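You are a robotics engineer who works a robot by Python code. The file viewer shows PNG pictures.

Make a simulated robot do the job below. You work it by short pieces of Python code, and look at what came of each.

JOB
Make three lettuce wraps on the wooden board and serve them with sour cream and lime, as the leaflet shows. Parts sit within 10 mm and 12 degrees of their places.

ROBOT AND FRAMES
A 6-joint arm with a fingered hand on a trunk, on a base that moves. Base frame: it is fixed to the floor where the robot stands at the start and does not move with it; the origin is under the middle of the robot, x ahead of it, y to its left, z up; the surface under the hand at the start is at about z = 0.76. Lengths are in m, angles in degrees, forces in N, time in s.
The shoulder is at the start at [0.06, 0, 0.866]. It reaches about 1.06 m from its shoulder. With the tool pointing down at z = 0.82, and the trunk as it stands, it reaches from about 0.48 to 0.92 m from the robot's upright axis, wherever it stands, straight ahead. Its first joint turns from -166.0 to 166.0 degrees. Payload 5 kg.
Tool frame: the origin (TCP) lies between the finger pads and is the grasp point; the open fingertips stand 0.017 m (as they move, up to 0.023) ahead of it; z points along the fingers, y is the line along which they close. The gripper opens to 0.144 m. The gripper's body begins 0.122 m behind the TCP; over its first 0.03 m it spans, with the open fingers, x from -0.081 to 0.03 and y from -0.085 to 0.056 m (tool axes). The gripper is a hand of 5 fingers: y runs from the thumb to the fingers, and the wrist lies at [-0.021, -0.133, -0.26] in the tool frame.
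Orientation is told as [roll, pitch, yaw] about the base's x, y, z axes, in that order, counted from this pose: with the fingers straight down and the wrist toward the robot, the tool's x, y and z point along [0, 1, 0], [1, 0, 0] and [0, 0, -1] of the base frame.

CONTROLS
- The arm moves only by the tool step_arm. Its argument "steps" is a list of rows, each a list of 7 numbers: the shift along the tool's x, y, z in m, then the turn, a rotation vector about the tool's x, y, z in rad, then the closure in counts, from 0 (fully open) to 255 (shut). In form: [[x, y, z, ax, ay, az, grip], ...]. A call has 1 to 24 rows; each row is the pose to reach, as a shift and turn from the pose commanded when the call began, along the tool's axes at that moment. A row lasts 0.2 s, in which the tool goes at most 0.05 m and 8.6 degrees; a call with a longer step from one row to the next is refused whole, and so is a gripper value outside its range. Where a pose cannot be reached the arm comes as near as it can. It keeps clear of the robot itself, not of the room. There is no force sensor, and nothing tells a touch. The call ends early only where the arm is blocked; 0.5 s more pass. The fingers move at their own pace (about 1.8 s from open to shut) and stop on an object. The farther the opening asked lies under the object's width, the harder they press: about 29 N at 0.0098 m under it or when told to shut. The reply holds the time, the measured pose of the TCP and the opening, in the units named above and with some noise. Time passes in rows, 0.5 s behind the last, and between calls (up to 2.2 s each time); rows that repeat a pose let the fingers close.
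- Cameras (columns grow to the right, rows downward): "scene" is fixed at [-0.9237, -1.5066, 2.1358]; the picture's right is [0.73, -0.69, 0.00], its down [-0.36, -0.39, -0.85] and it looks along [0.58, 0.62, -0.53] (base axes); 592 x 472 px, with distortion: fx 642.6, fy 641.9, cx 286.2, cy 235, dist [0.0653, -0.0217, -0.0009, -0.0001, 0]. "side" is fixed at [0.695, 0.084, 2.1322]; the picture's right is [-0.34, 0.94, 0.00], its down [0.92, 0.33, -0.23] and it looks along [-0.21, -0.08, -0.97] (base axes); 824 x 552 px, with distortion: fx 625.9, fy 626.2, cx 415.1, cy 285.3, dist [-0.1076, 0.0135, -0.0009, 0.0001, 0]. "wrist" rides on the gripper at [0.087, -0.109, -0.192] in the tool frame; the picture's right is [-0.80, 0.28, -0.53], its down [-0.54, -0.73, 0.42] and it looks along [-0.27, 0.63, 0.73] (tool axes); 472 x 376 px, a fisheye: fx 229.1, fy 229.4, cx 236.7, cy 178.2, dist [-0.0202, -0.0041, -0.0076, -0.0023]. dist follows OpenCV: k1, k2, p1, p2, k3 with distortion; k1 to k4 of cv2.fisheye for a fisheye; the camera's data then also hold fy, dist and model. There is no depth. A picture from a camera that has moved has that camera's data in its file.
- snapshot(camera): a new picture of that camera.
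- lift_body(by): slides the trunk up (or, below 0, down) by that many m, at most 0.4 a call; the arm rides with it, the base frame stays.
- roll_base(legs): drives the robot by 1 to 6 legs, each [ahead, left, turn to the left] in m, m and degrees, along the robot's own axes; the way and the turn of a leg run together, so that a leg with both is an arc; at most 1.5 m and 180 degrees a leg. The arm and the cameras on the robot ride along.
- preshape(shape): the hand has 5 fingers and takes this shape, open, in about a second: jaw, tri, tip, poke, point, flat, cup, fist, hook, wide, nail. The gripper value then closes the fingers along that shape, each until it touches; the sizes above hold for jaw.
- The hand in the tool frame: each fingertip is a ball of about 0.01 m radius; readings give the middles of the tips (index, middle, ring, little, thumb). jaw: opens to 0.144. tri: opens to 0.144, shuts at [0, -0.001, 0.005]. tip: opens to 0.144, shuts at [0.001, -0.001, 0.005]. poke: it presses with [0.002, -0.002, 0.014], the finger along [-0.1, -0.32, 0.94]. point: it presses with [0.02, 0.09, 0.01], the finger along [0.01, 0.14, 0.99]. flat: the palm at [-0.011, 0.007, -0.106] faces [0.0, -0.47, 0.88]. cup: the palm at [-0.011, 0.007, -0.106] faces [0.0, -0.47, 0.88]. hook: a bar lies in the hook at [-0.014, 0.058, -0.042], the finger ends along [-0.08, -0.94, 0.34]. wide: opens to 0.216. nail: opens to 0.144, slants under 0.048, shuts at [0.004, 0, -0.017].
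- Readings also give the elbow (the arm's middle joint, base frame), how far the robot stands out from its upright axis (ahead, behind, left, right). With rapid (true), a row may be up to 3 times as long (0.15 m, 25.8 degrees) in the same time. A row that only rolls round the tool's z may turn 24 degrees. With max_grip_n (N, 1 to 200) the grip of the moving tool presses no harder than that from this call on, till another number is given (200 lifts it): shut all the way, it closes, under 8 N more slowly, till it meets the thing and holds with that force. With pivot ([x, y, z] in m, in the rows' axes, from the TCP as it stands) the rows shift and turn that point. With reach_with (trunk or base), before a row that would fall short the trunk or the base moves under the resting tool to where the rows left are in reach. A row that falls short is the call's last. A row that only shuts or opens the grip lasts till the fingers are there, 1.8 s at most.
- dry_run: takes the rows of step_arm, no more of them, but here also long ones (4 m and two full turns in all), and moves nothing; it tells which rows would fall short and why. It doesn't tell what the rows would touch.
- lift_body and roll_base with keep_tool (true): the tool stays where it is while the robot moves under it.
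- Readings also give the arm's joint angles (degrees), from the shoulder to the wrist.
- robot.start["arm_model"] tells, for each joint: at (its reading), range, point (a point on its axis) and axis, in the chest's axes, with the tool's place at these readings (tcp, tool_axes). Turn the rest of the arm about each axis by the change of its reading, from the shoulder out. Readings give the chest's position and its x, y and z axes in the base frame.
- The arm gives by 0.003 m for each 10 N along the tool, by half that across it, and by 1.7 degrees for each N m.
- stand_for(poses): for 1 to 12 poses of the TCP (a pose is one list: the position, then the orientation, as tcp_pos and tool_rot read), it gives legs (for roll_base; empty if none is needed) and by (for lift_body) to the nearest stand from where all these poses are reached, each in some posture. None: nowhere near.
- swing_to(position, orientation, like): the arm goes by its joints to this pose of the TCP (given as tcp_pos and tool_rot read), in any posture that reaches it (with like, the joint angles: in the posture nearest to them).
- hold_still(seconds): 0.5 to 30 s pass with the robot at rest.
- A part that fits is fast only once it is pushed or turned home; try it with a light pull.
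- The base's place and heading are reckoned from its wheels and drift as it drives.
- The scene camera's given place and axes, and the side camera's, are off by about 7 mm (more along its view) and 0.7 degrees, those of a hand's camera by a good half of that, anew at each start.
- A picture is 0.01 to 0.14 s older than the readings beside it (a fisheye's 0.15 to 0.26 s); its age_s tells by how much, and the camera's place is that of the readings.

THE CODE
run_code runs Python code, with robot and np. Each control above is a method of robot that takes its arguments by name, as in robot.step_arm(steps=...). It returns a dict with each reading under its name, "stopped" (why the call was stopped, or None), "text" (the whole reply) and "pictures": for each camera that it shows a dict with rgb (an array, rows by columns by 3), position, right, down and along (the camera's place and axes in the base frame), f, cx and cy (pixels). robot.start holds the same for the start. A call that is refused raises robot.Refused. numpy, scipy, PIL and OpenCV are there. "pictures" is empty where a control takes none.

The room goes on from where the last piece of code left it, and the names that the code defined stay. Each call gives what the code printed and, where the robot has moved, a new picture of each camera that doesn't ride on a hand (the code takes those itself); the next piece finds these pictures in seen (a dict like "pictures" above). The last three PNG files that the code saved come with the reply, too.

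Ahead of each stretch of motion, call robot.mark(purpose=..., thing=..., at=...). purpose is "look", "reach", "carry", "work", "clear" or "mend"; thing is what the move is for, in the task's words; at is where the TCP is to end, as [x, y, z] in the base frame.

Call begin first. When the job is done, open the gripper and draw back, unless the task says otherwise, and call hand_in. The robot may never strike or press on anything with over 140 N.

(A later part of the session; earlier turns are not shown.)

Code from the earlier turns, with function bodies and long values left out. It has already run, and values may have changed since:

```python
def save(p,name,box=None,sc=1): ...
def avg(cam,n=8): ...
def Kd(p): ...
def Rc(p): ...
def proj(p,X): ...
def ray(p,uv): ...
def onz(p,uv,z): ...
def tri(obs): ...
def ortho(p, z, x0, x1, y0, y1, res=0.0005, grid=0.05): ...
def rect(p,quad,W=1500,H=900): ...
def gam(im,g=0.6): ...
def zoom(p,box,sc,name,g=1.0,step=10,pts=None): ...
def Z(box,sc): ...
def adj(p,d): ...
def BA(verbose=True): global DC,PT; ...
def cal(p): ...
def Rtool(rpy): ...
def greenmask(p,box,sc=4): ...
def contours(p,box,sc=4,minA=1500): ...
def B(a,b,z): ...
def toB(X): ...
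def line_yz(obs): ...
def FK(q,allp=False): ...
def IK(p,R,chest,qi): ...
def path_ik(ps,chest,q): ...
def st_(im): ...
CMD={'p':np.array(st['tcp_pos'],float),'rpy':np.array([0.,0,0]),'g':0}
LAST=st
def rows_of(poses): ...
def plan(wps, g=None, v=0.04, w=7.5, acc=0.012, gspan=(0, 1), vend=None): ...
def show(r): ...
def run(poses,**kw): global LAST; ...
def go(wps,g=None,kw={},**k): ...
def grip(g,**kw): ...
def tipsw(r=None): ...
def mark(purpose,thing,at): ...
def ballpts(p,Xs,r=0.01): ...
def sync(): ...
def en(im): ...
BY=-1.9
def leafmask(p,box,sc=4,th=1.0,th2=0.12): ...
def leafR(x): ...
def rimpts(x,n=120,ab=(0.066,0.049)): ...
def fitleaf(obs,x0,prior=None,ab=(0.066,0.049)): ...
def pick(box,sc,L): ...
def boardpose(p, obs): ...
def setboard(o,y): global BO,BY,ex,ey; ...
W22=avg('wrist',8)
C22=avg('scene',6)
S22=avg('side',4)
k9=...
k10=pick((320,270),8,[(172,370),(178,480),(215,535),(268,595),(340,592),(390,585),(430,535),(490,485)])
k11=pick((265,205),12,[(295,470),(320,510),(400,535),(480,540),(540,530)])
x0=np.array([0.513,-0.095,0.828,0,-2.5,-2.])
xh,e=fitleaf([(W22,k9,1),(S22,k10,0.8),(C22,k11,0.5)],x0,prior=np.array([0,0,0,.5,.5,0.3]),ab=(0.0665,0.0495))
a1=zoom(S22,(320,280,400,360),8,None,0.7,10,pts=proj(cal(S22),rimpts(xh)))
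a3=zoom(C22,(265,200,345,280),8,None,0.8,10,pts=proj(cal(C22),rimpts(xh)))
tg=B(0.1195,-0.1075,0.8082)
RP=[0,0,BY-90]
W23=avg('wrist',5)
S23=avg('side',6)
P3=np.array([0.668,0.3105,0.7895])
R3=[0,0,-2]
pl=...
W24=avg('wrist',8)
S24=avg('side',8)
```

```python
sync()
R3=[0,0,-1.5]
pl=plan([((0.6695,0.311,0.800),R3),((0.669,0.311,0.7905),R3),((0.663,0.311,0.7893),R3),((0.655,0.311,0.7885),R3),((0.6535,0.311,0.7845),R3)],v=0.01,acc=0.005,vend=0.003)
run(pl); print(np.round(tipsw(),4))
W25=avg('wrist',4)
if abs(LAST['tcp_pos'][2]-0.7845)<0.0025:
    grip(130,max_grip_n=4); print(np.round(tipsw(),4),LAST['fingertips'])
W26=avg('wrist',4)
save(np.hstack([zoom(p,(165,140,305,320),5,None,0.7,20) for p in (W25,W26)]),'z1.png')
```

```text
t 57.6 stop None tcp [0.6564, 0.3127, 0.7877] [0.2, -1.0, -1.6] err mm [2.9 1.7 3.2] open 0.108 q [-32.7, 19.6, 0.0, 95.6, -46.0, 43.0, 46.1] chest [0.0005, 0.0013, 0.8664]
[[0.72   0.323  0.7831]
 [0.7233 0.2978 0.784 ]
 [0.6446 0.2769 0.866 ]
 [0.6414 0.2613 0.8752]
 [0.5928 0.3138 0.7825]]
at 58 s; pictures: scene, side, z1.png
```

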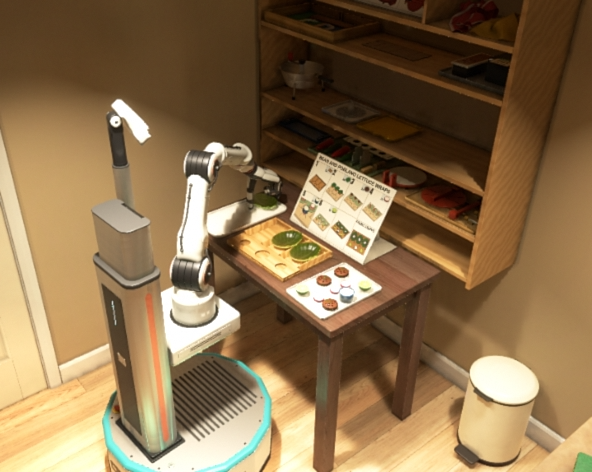

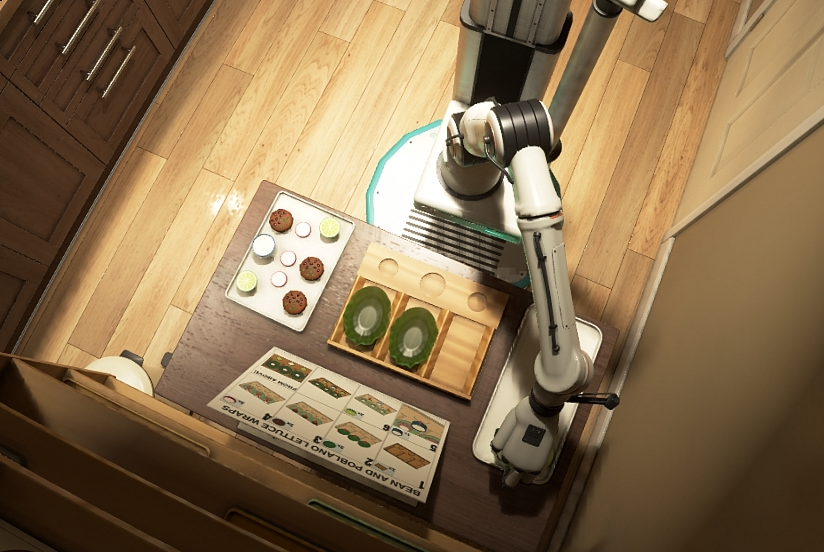

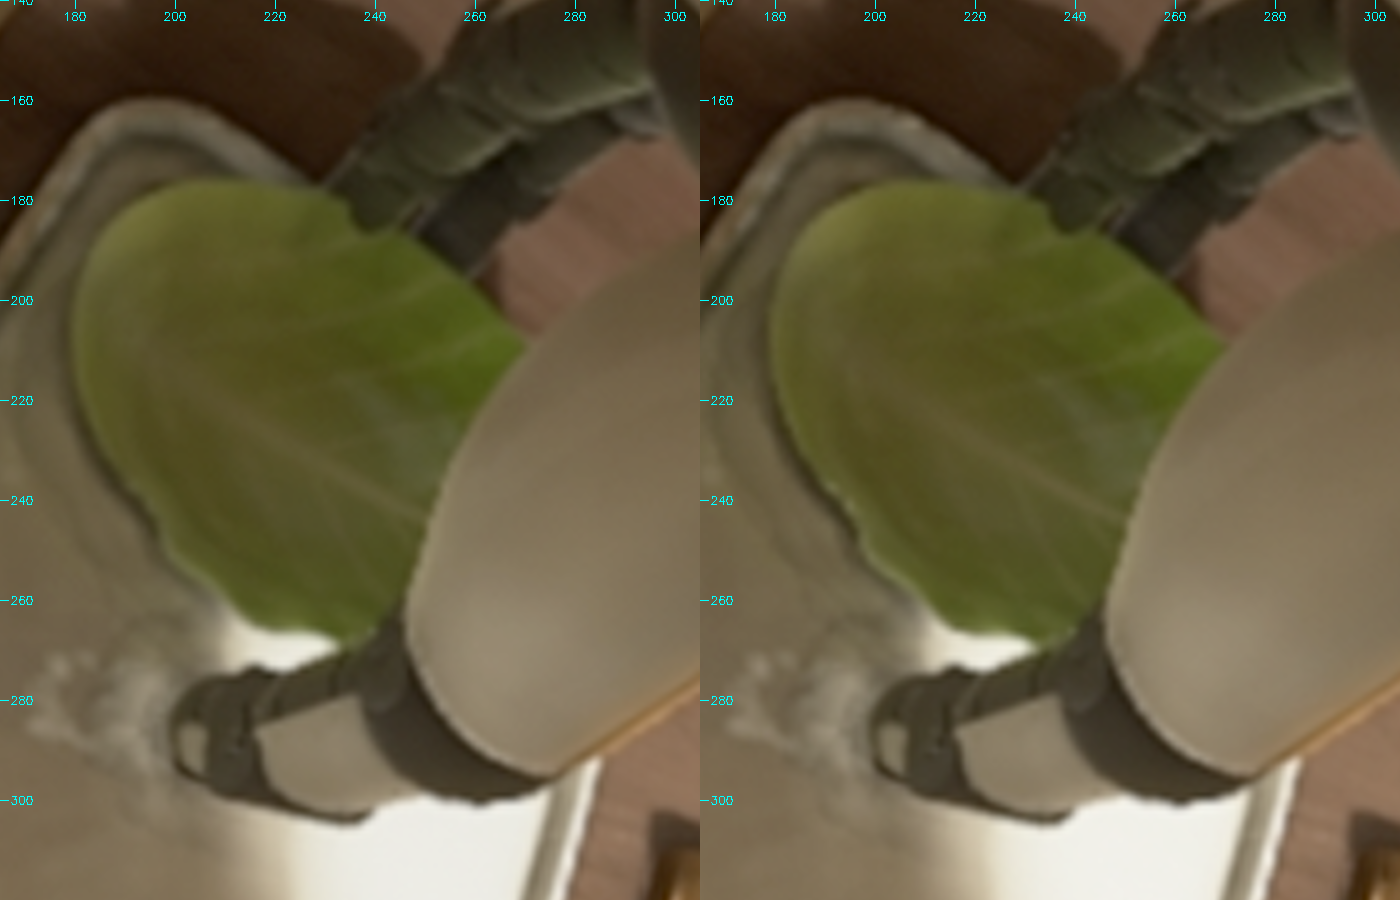

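```python
S26=avg('side',6)
save(gam(np.hstack([ortho(cal(W24),0.772,0.58,0.76,0.22,0.42,0.0004),ortho(cal(W26),0.772,0.58,0.76,0.22,0.42,0.0004),ortho(cal(W26),0.787,0.58,0.76,0.22,0.42,0.0004)]),0.6),'z1.png')
save(gam(np.hstack([ortho(cal(p),0.772,0.34,0.76,0.18,0.44,0.0005) for p in (S23,S26)]),0.6),'z2.png')
```

```text
at 58 s; pictures: z1.png, z2.png
```

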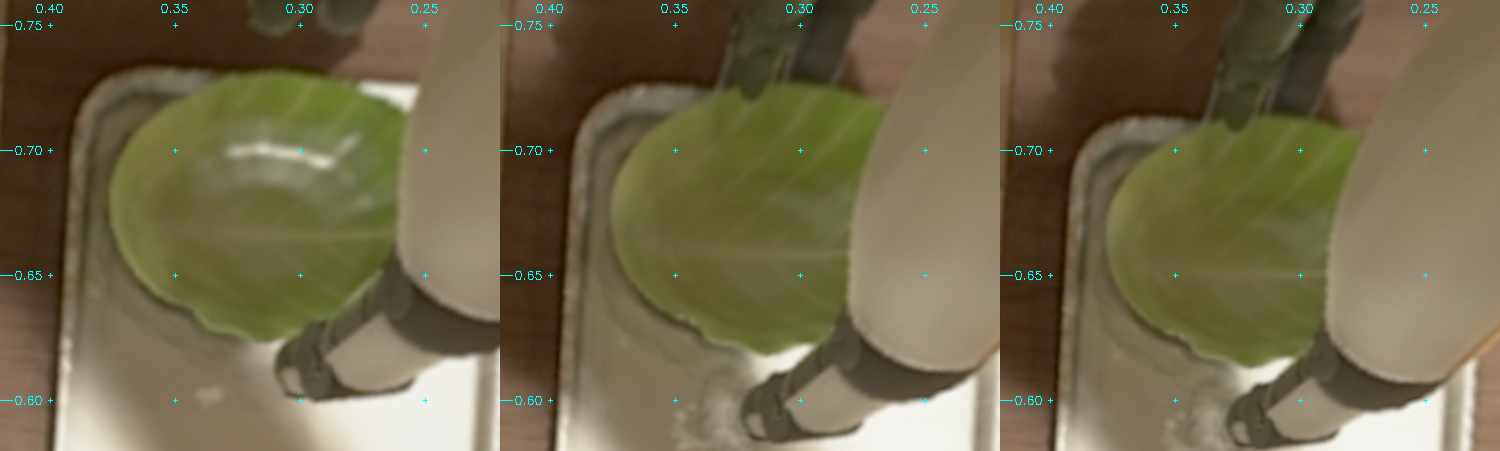

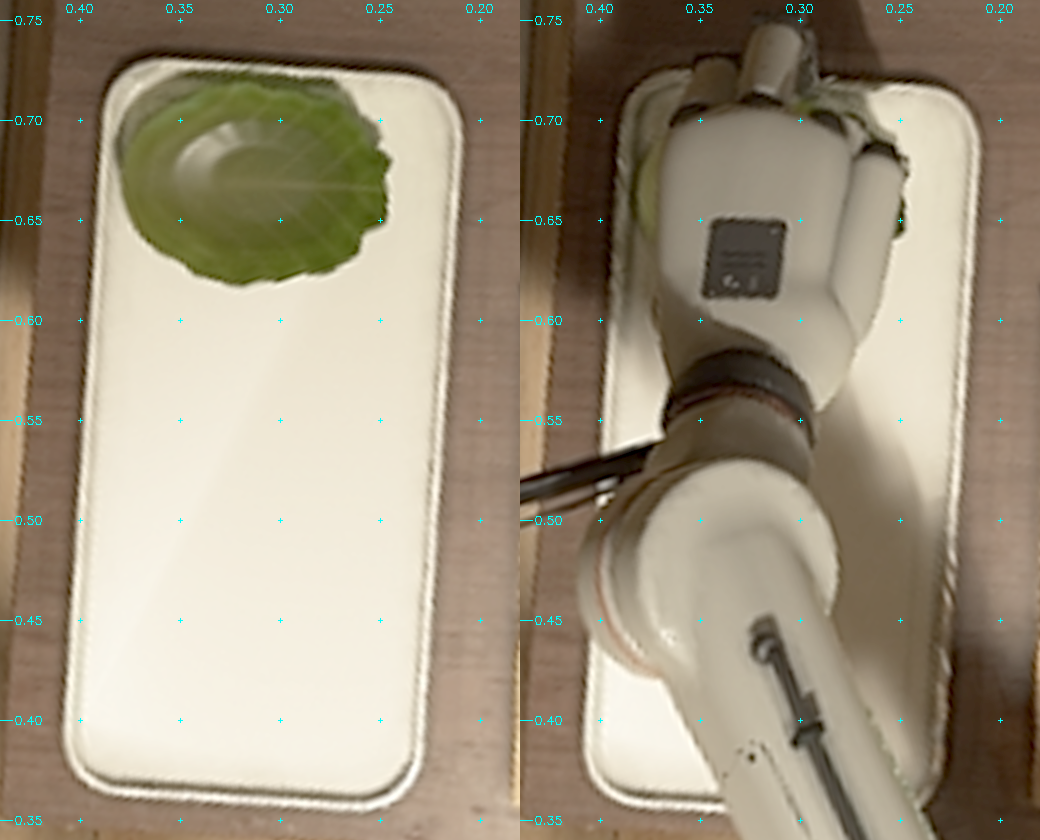

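```python
mark('mend','lettuce leaf',(0.645,0.311,0.785))
pl=plan([((0.6575,0.311,0.7905),R3),((0.655,0.311,0.7922),R3),((0.647,0.311,0.7918),R3),((0.6448,0.311,0.789),R3),((0.6445,0.311,0.785),R3)],v=0.006,acc=0.004,vend=0.003)
print(len(pl)); run(pl); print(np.round(tipsw(),4))
W25=avg('wrist',4)
if abs(LAST['tcp_pos'][2]-0.785)<0.002:
    grip(130,max_grip_n=4); print(np.round(tipsw(),4),LAST['fingertips'])
W26=avg('wrist',4)
save(np.hstack([zoom(p,(165,140,305,320),5,None,0.7,20) for p in (W25,W26)]),'z1.png')
```

```text
6
t 59.6 stop None tcp [0.6439, 0.3132, 0.7881] [0.2, -0.7, -1.7] err mm [-0.6  2.2  3.1] open 0.1025 q [-33.3, 18.4, 0.0, 97.2, -46.1, 43.4, 46.8] chest [-0.0004, 0.0007, 0.8666]
[[0.7058 0.3233 0.783 ]
 [0.7003 0.298  0.7842]
 [0.6325 0.2774 0.8665]
 [0.6293 0.2618 0.8757]
 [0.5803 0.3144 0.7832]]
at 60 s; pictures: scene, side, z1.png
```

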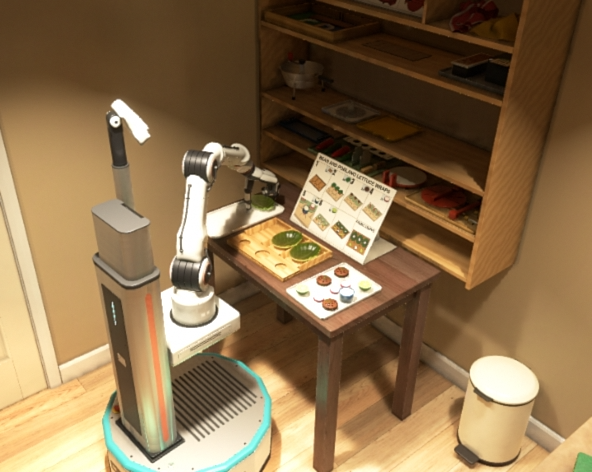

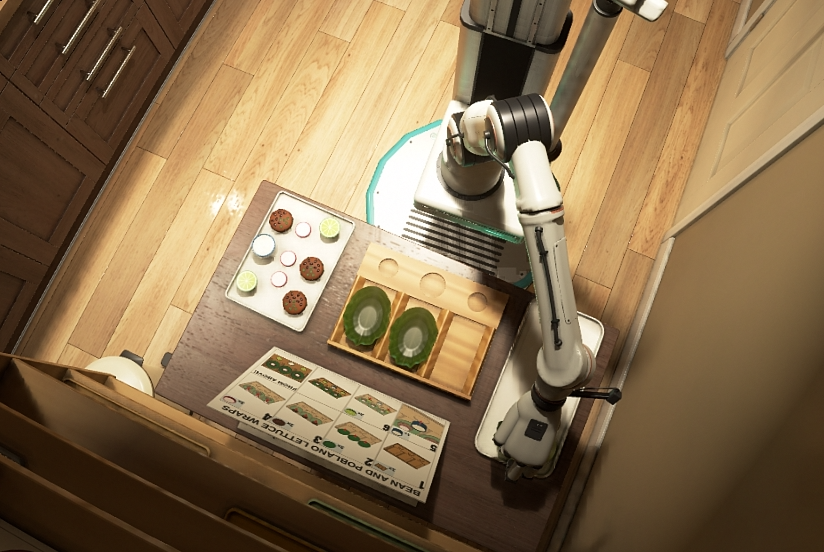

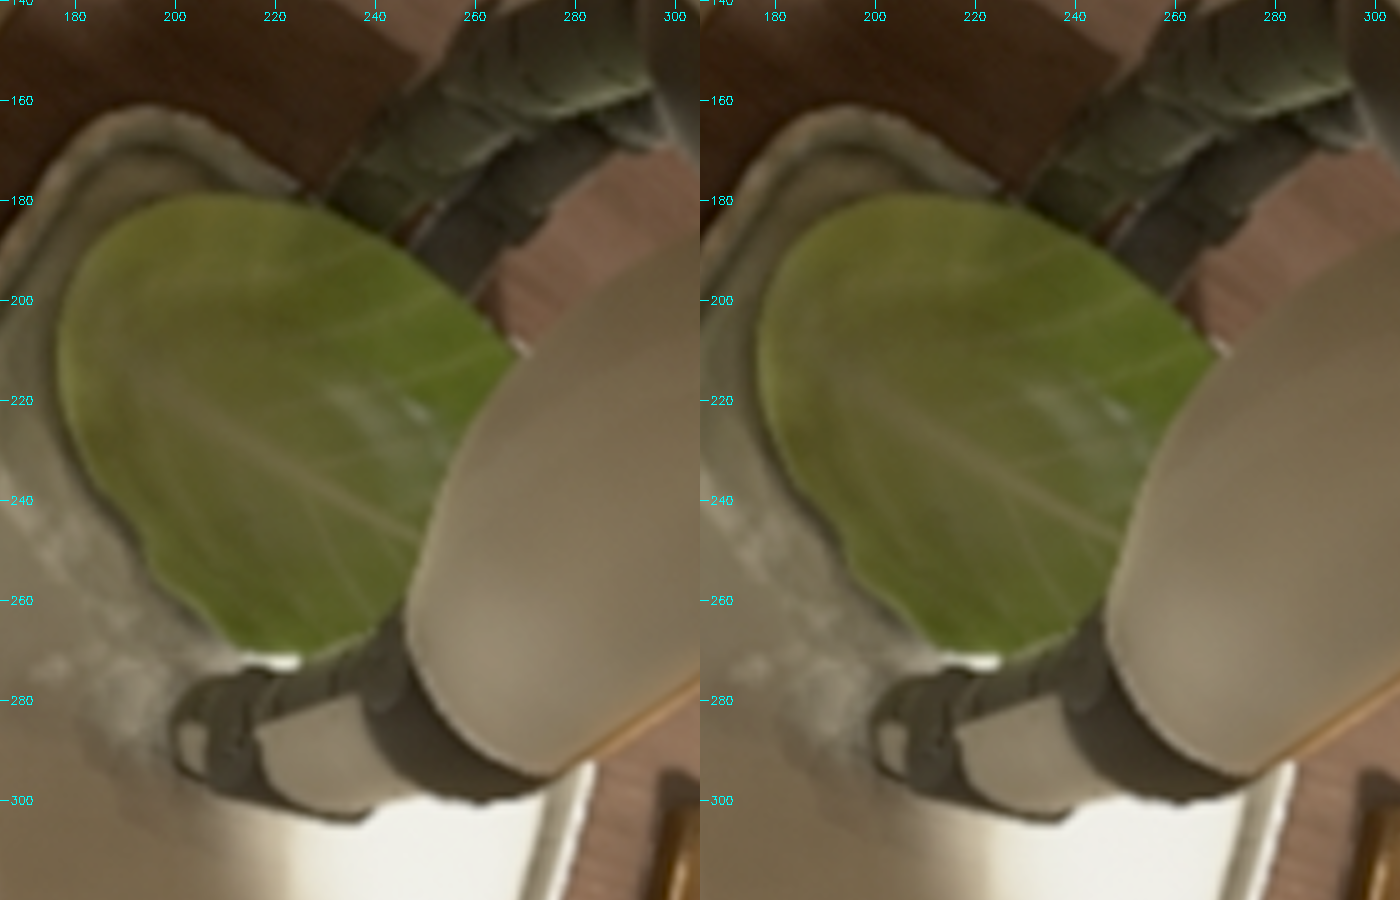

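```python
go([((0.6445,0.311,0.7945),R3)],v=0.005,acc=0.004,vend=0.003); print(np.round(tipsw(),4),LAST['fingertips'])
W27=avg('wrist',8); S27=avg('side',6)
save(gam(np.hstack([ortho(cal(W24),0.774,0.58,0.76,0.22,0.42,0.0004),ortho(cal(W27),0.774,0.58,0.76,0.22,0.42,0.0004),ortho(cal(W27),0.787,0.58,0.76,0.22,0.42,0.0004)]),0.6),'z1.png')
save(gam(np.hstack([ortho(cal(p),0.772,0.32,0.76,0.18,0.44,0.0005) for p in (S23,S27)]),0.6),'z2.png')
zoom(W27,(165,140,305,320),5,'z3.png',0.6,20);
```

```text
t 60.7 stop None tcp [0.6456, 0.3123, 0.7921] [0.1, 0.1, -1.5] err mm [ 1.1  1.3 -2.4] open 0.1073 q [-33.1, 18.3, 0.0, 96.3, -44.7, 44.5, 44.5] chest [0.0007, 0.0016, 0.8657]
[[0.7074 0.3226 0.7861]
 [0.7117 0.299  0.7858]
 [0.6354 0.2766 0.8707]
 [0.6324 0.261  0.8799]
 [0.5819 0.3133 0.7881]] [[0.0119, 0.0615, 0.0059], [-0.0116, 0.0664, 0.0062], [-0.0358, -0.0094, -0.0786], [-0.0515, -0.012, -0.0879], [-0.0007, -0.0637, 0.0041]]
at 61 s; pictures: scene, side, z1.png, z2.png, z3.png
```

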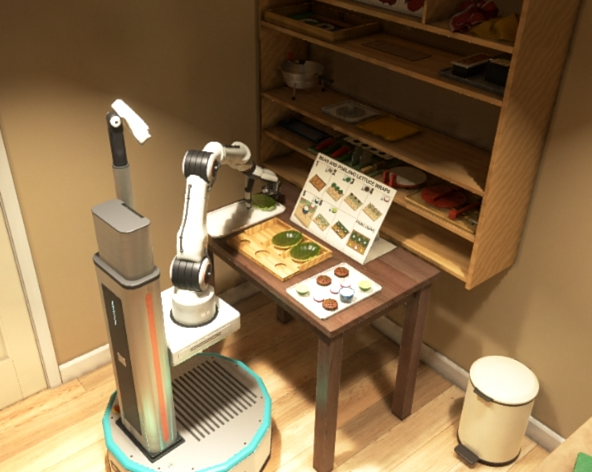

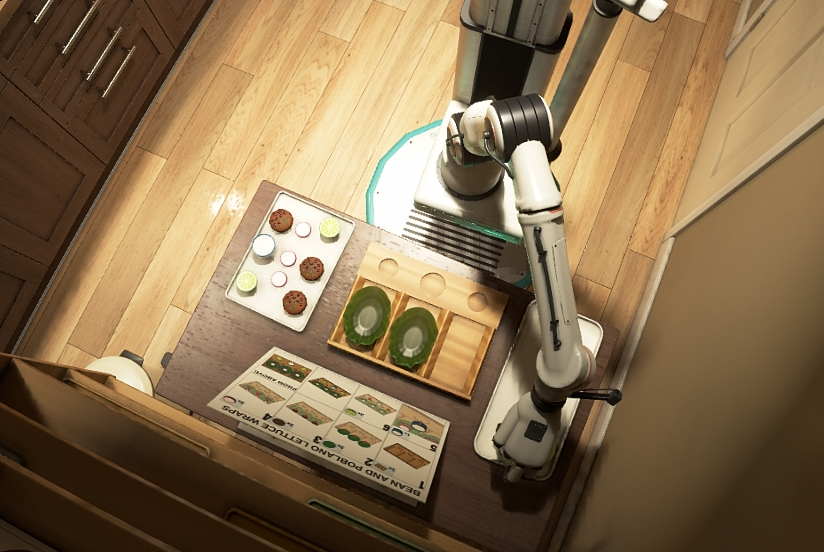

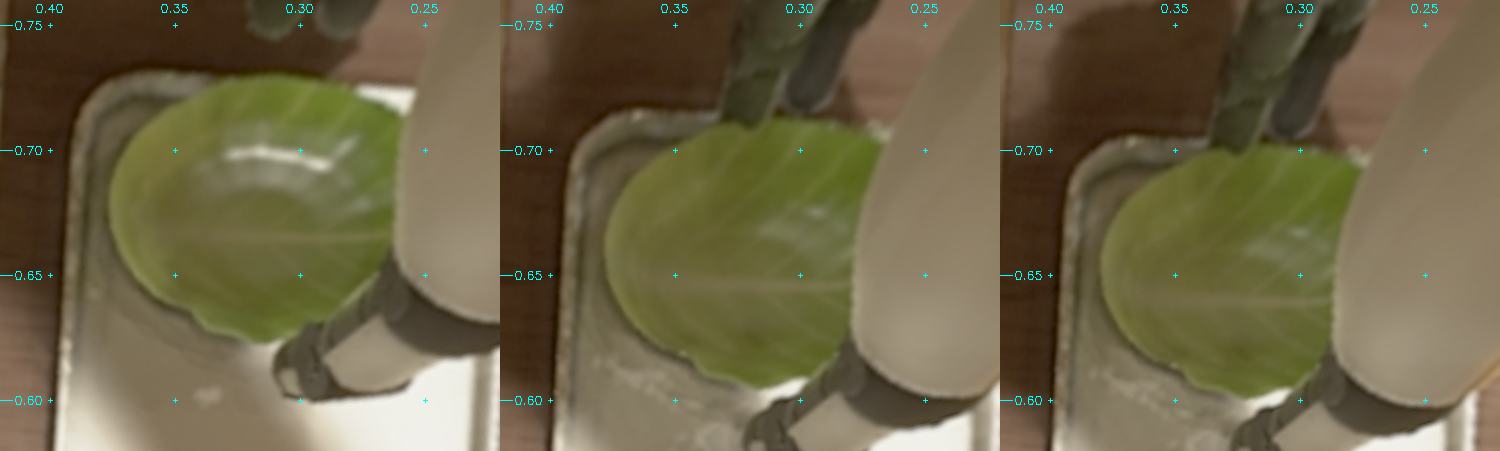

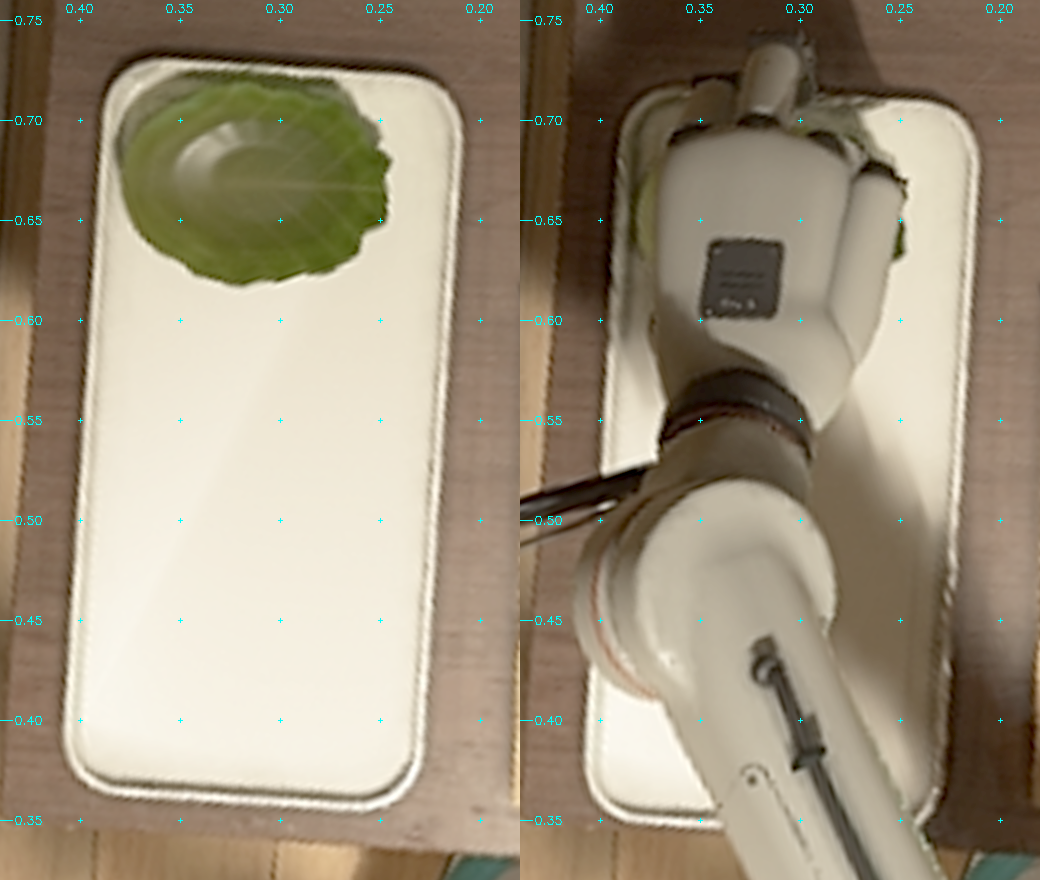

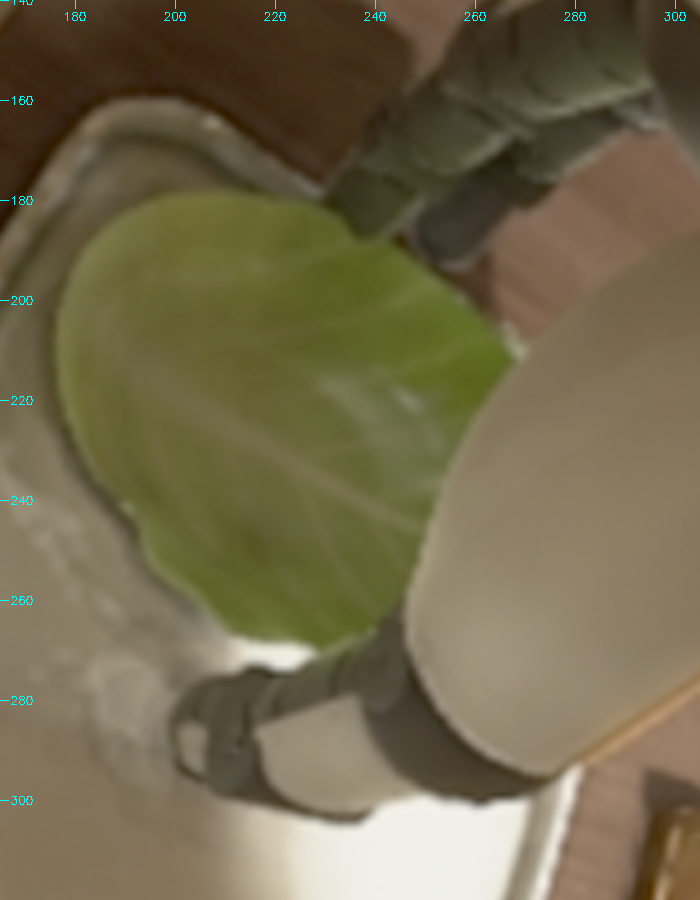

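```python
run([((0.6445,0.311,0.7965),R3,70),((0.643,0.311,0.7968),R3,70),((0.639,0.311,0.7968),R3,70),((0.634,0.311,0.7966),R3,70),((0.6305,0.311,0.7962),R3,70)]); print(np.round(tipsw(),4),LAST['fingertips'])
W28=avg('wrist',6)
save(gam(np.hstack([ortho(cal(W27),0.774,0.56,0.74,0.22,0.42,0.0004),ortho(cal(W28),0.774,0.56,0.74,0.22,0.42,0.0004),ortho(cal(W28),0.787,0.56,0.74,0.22,0.42,0.0004)]),0.6),'z1.png')
zoom(W28,(165,140,305,320),5,'z3.png',0.6,20);
```

```text
t 62.0 stop None tcp [0.6315, 0.3125, 0.7954] [0.2, 0.0, -1.5] err mm [ 1.   1.5 -0.8] open 0.1056 q [-33.8, 16.2, 0.0, 98.8, -45.5, 44.4, 45.9] chest [0.0004, 0.0015, 0.8658]
[[0.6933 0.3228 0.7895]
 [0.6935 0.2989 0.7896]
 [0.6212 0.2767 0.8739]
 [0.6181 0.261  0.8831]
 [0.5678 0.3135 0.7913]] [[0.0119, 0.0615, 0.0059], [-0.012, 0.0623, 0.0058], [-0.0358, -0.0094, -0.0786], [-0.0515, -0.012, -0.0879], [-0.0007, -0.0637, 0.0041]]
at 62 s; pictures: scene, side, z1.png, z3.png
```

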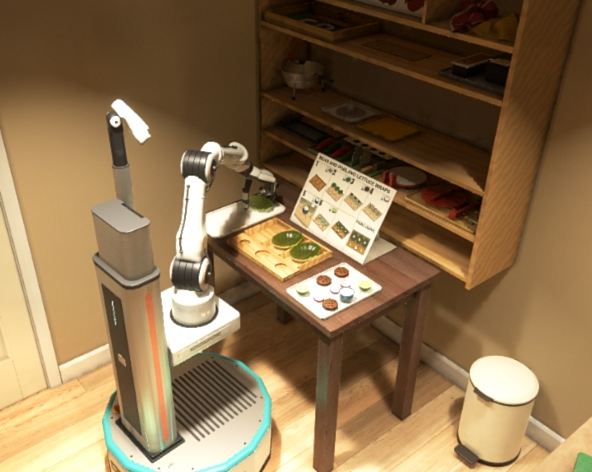

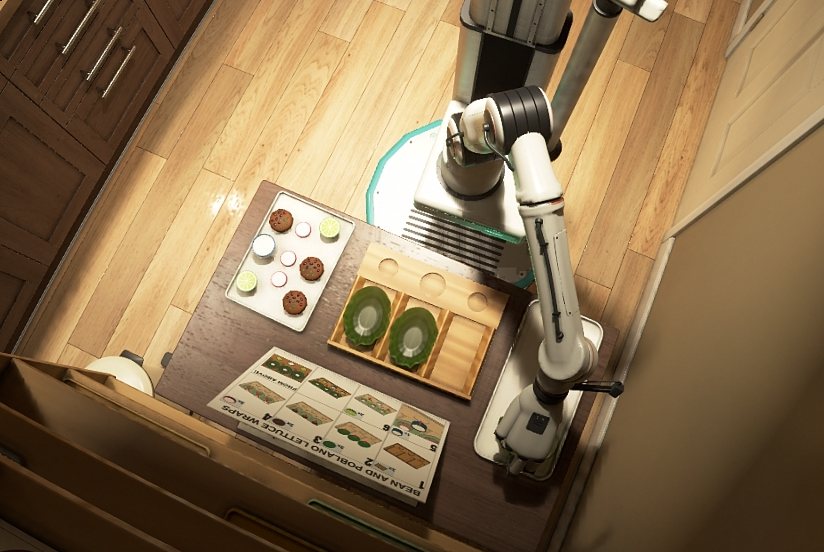

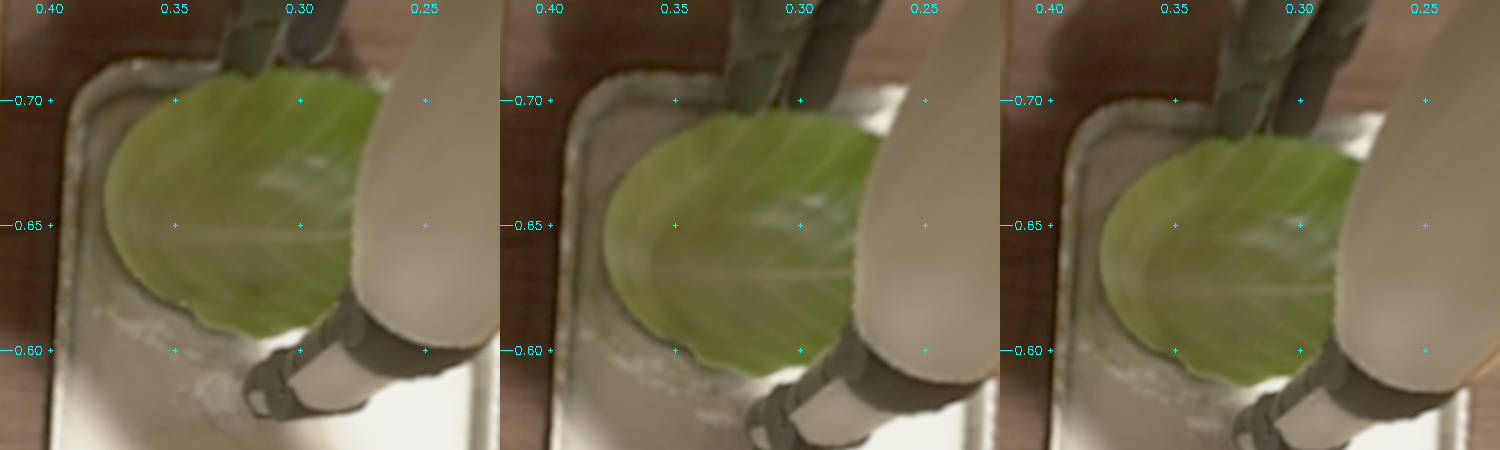

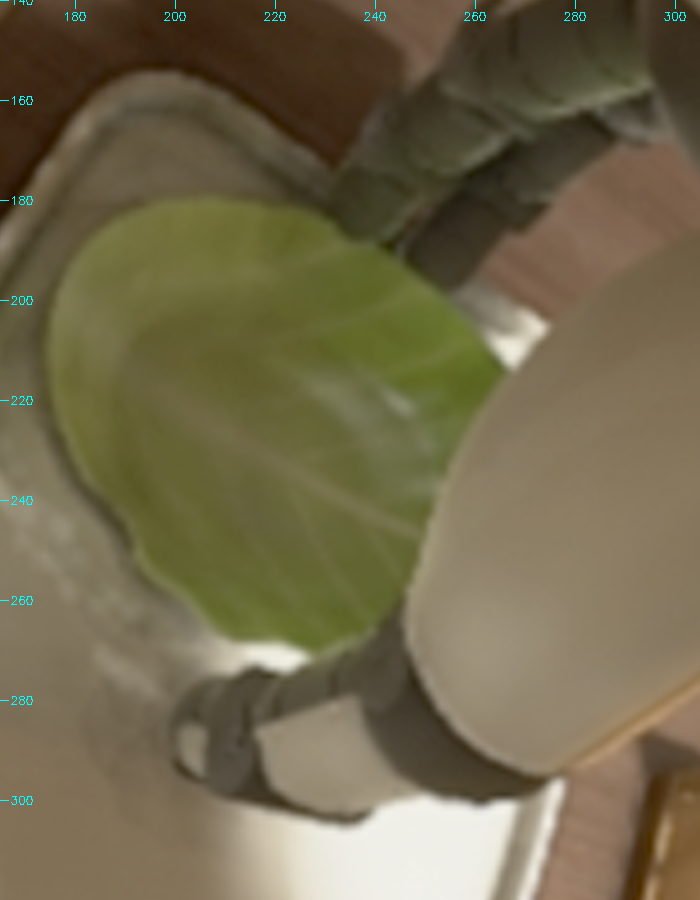

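```python
go([((0.6275,0.3125,0.792),R3),((0.627,0.3128,0.7848),R3)],v=0.006,acc=0.004,vend=0.003); print(np.round(tipsw(),4))
W25=avg('wrist',4)
if abs(LAST['tcp_pos'][2]-0.7848)<0.002:
    grip(130,max_grip_n=4); print(np.round(tipsw(),4),LAST['fingertips'])
W26=avg('wrist',4)
save(np.hstack([zoom(p,(165,140,305,320),5,None,0.7,20) for p in (W25,W26)]),'z1.png')
```

```text
t 63.2 stop None tcp [0.6284, 0.3139, 0.7841] [0.3, 0.0, -1.4] err mm [ 1.4  1.1 -0.7] open 0.1056 q [-34.1, 16.7, 0.0, 99.8, -46.3, 43.2, 47.9] chest [0.0005, 0.0016, 0.8658]
[[0.6902 0.3243 0.7783]
 [0.6904 0.3004 0.7782]
 [0.6181 0.2779 0.8625]
 [0.6151 0.2622 0.8717]
 [0.5647 0.3148 0.78  ]]
t 64.5 stop None tcp [0.6284, 0.3139, 0.7841] [0.1, 0.0, -1.5] err mm [ 1.4  1.1 -0.7] open 0.0829 q [-34.1, 16.7, 0.0, 99.8, -46.3, 43.2, 47.9] chest [0.0005, 0.0016, 0.8658]
[[0.6791 0.3241 0.7784]
 [0.6774 0.2999 0.7784]
 [0.6178 0.2787 0.8687]
 [0.616  0.2637 0.8791]
 [0.576  0.3144 0.7799]] [[0.0115, 0.0504, 0.0057], [-0.0127, 0.0493, 0.0057], [-0.0353, -0.0097, -0.0847], [-0.0503, -0.0111, -0.0951], [-0.0009, -0.0524, 0.0042]]
at 65 s; pictures: scene, side, z1.png
```

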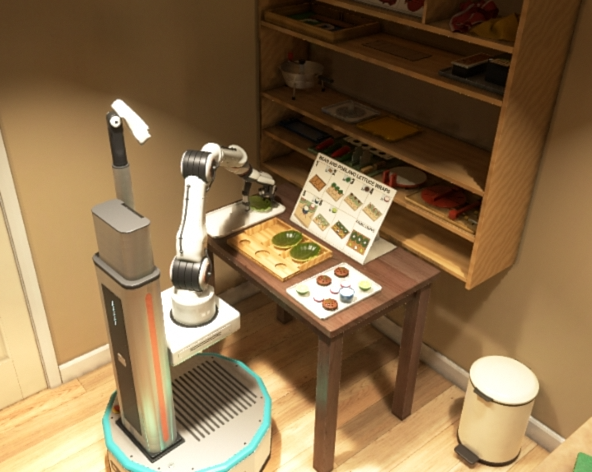

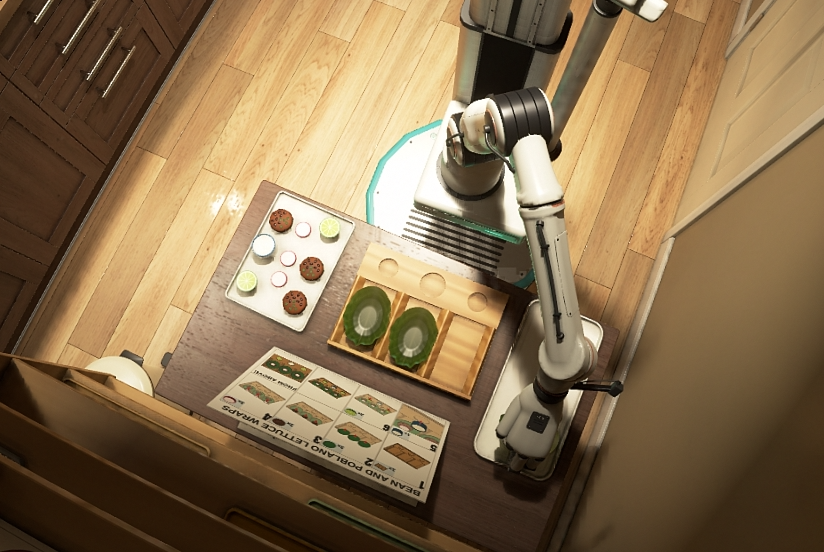

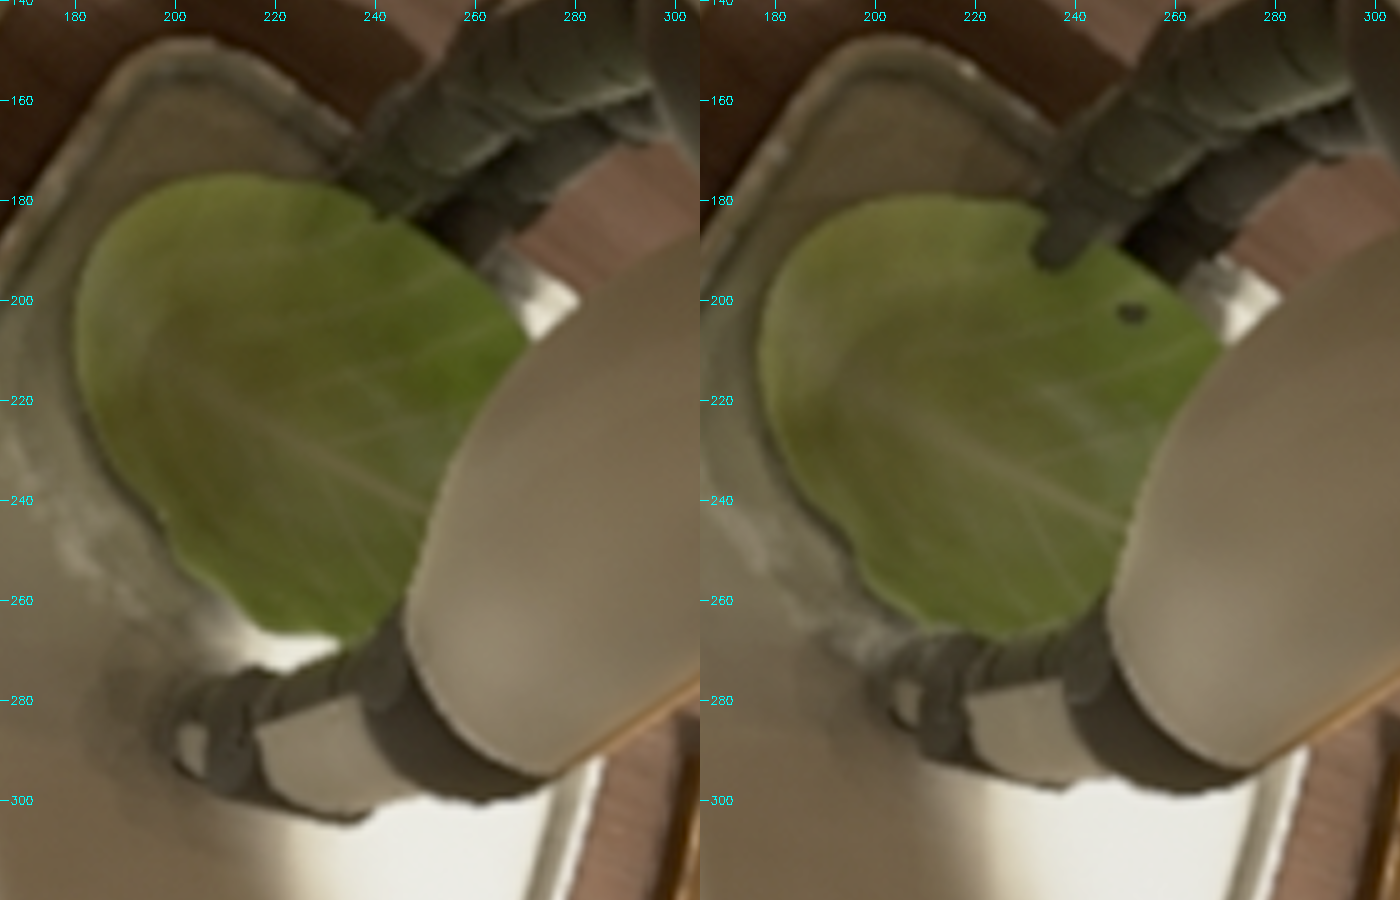

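```python
tg=B(0.1205,0.106,0.826)
mark('carry','lettuce leaf',B(0.1205,0.106,0.808))
CMD['g']=116
pl=plan([((0.626,0.3125,0.812),R3),((0.605,0.28,0.838),[0,0,15]),((0.54,0.16,0.84),[0,0,68]),(tg,[0,0,BY+90])],v=0.035,w=7.5,acc=0.006,vend=0.008)
print(len(pl),robot.dry_run(steps=rows_of(pl))['text'])
run(pl,max_grip_n=3); print(np.round(toB(tipsw()),4),LAST['fingertips'])
W29=avg('wrist',8); C29=avg('scene',6); S29=avg('side',4)
save(np.hstack([zoom(p,(165,140,305,320),5,None,0.7,20) for p in (W26,W29)]),'z1.png')
zoom(C29,(230,190,310,260),12,'z2.png',0.8,10);
zoom(S29,(400,290,520,400),8,'z3.png',0.8,10);
```

```text
18 every row is in reach
fingertips at the last pose, as now bent (base frame): [[0.508, 0.17, 0.818], [0.532, 0.169, 0.818], [0.552, 0.108, 0.91], [0.568, 0.106, 0.918], [0.516, 0.066, 0.82]]
t 68.7 stop None tcp [0.518, 0.1189, 0.8248] [-0.1, -0.1, 88.1] err mm [ 0.   1.3 -1.2] open 0.0824 q [1.9, 6.8, 0.0, 106.5, 14.9, 84.8, -129.2] chest [0.0015, 0.0007, 0.8653]
[[0.1091 0.1577 0.8192]
 [0.1332 0.1565 0.8192]
 [0.155  0.0994 0.9119]
 [0.1712 0.0974 0.9206]
 [0.1213 0.0549 0.8205]] [[0.0115, 0.0504, 0.0057], [-0.0127, 0.0493, 0.0057], [-0.0347, -0.0077, -0.0871], [-0.0509, -0.0096, -0.0957], [-0.0009, -0.0524, 0.0042]]
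at 69 s; pictures: scene, side, z1.png, z2.png, z3.png
```

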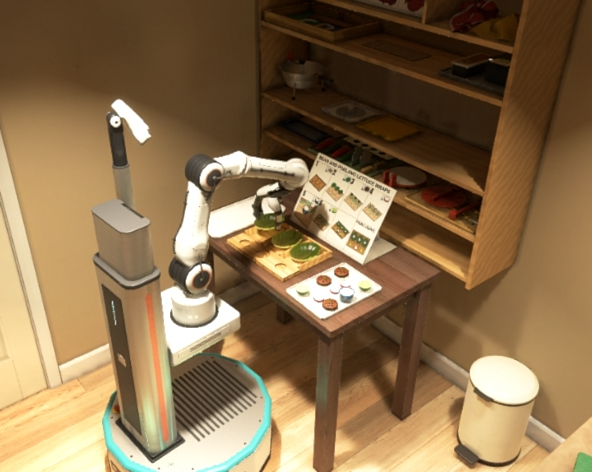

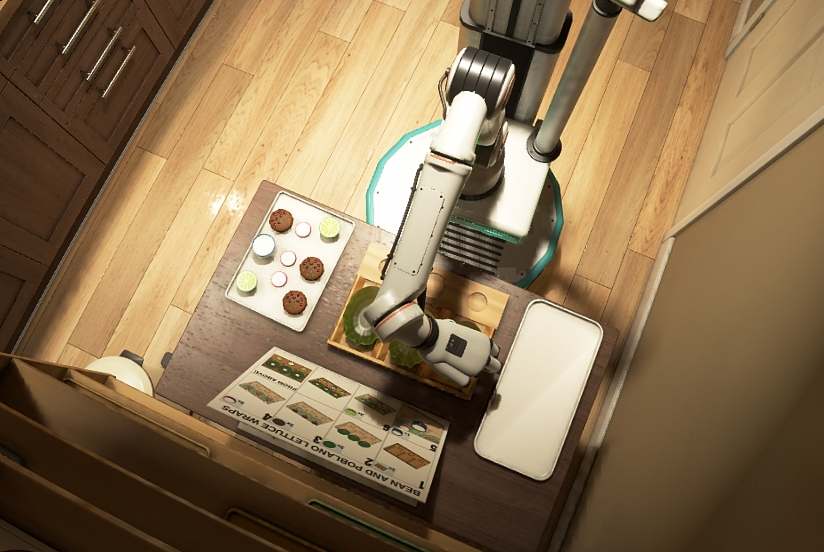

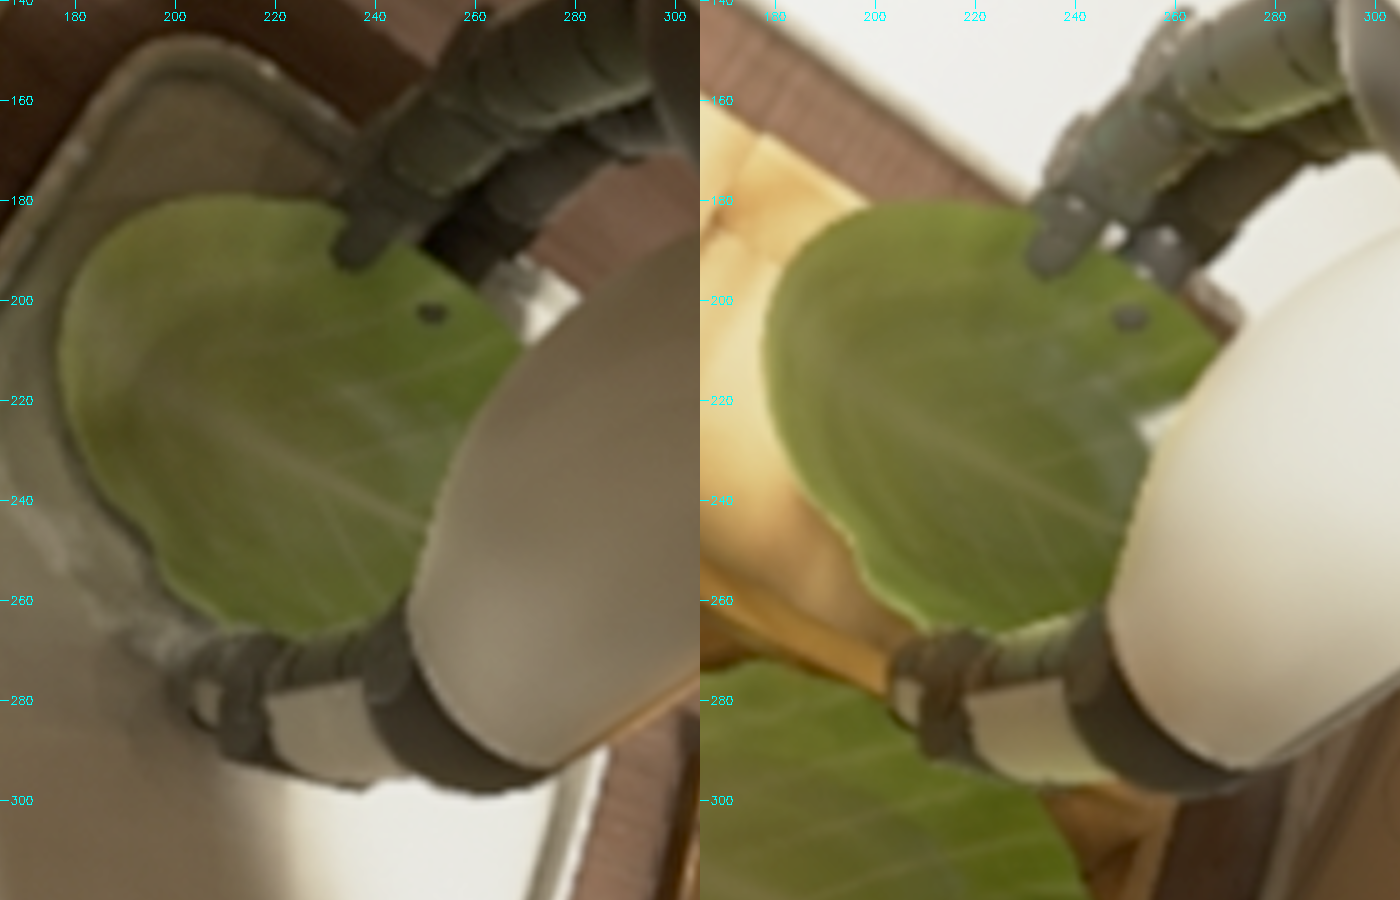

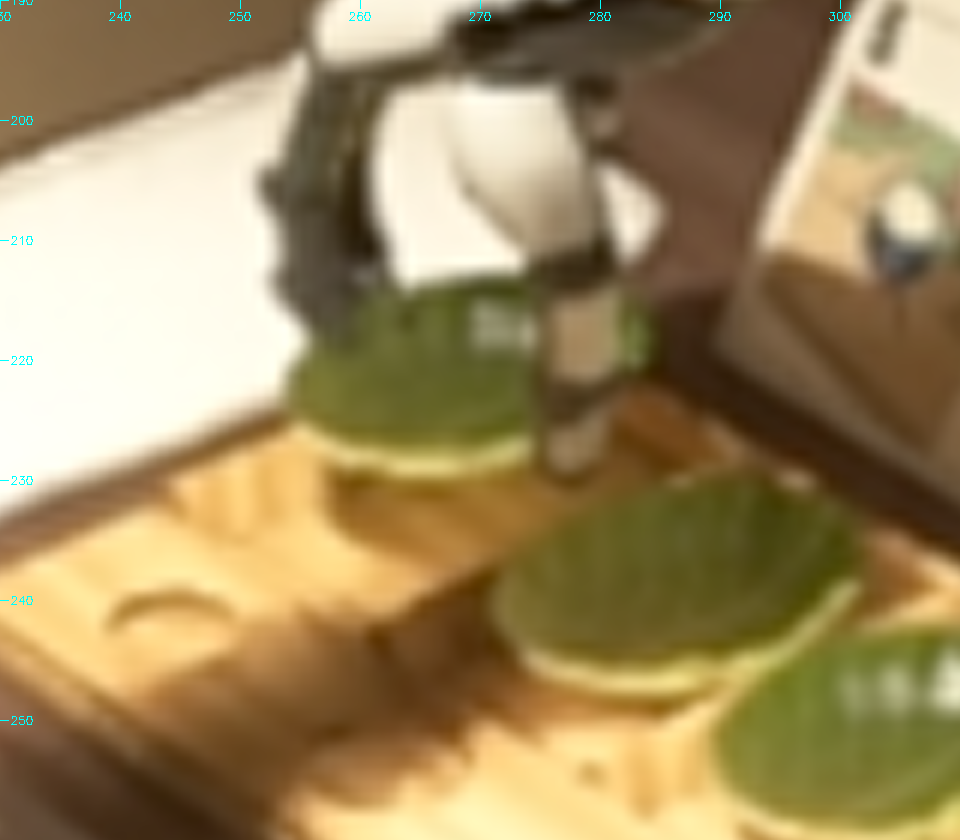

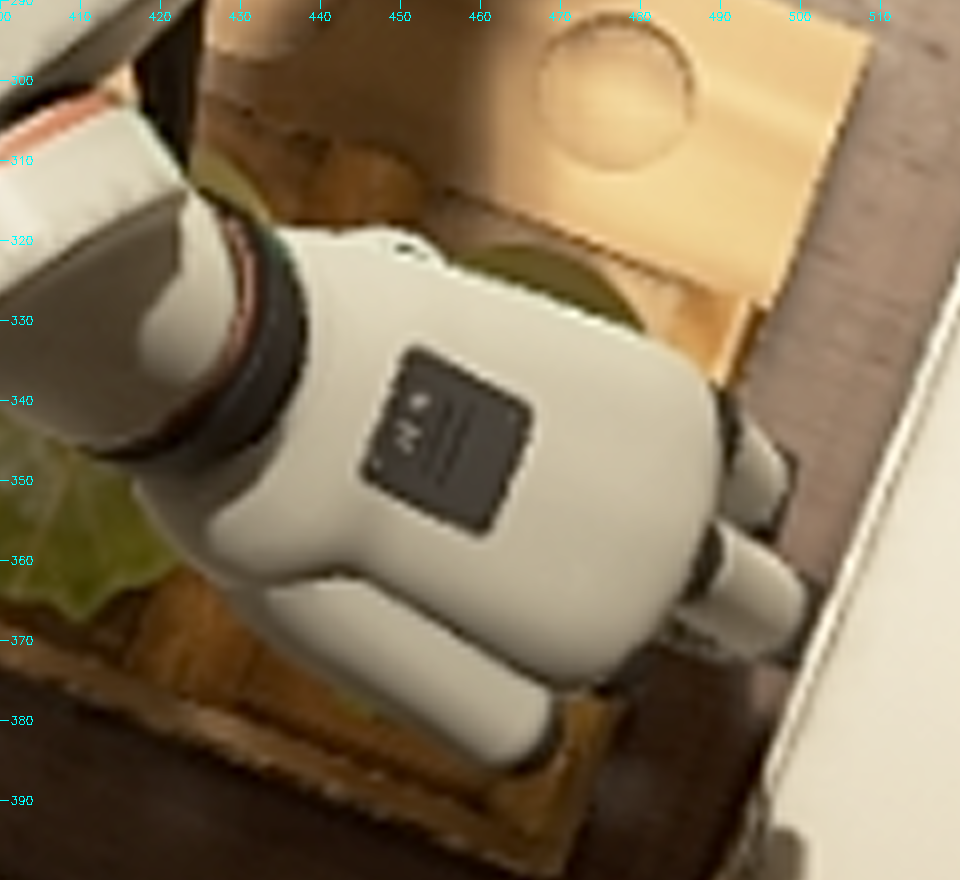

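```python
k9=pick((165,140),5,[(62,360),(80,275),(140,218),(230,200),(320,208),(430,258),(515,338),(75,430),(105,490),(150,540),(170,585),(225,628),(300,635)])
k10=pick((400,290),8,[(445,258),(520,243),(590,270),(640,325),(350,708)])
k11=pick((230,190),12,[(285,395),(305,350),(420,287),(500,275),(645,310),(652,350),(320,435),(420,452),(520,438)])
x0=np.array([0.518,0.118,0.829,0,-2,-2.])
xh,e=fitleaf([(W29,k9,1),(S29,k10,0.8),(C29,k11,0.5)],x0,prior=np.array([0,0,0,.5,.5,0.3]),ab=(0.0665,0.0495)); print(np.round(xh,4).tolist(),e,np.round(toB(xh[:3]),4))
a1=zoom(S29,(420,310,500,390),8,None,0.7,10,pts=proj(cal(S29),rimpts(xh)));a3=zoom(C29,(230,180,310,260),8,None,0.8,10,pts=proj(cal(C29),rimpts(xh)))
save(np.hstack([a1,a3]),'z1.png')
save(gam(np.hstack([ortho(cal(W29),0.829,0.42,0.62,-0.04,0.2,0.0004),ortho(cal(W29),0.806,0.42,0.62,-0.04,0.2,0.0004)]),0.7),'z3.png')
```

```text
[0.521, 0.1198, 0.8276, 0.4032, -0.1584, -0.5796] 2.5119206710269073 [0.1234 0.1083 0.8276]
at 69 s; pictures: z1.png, z3.png
```

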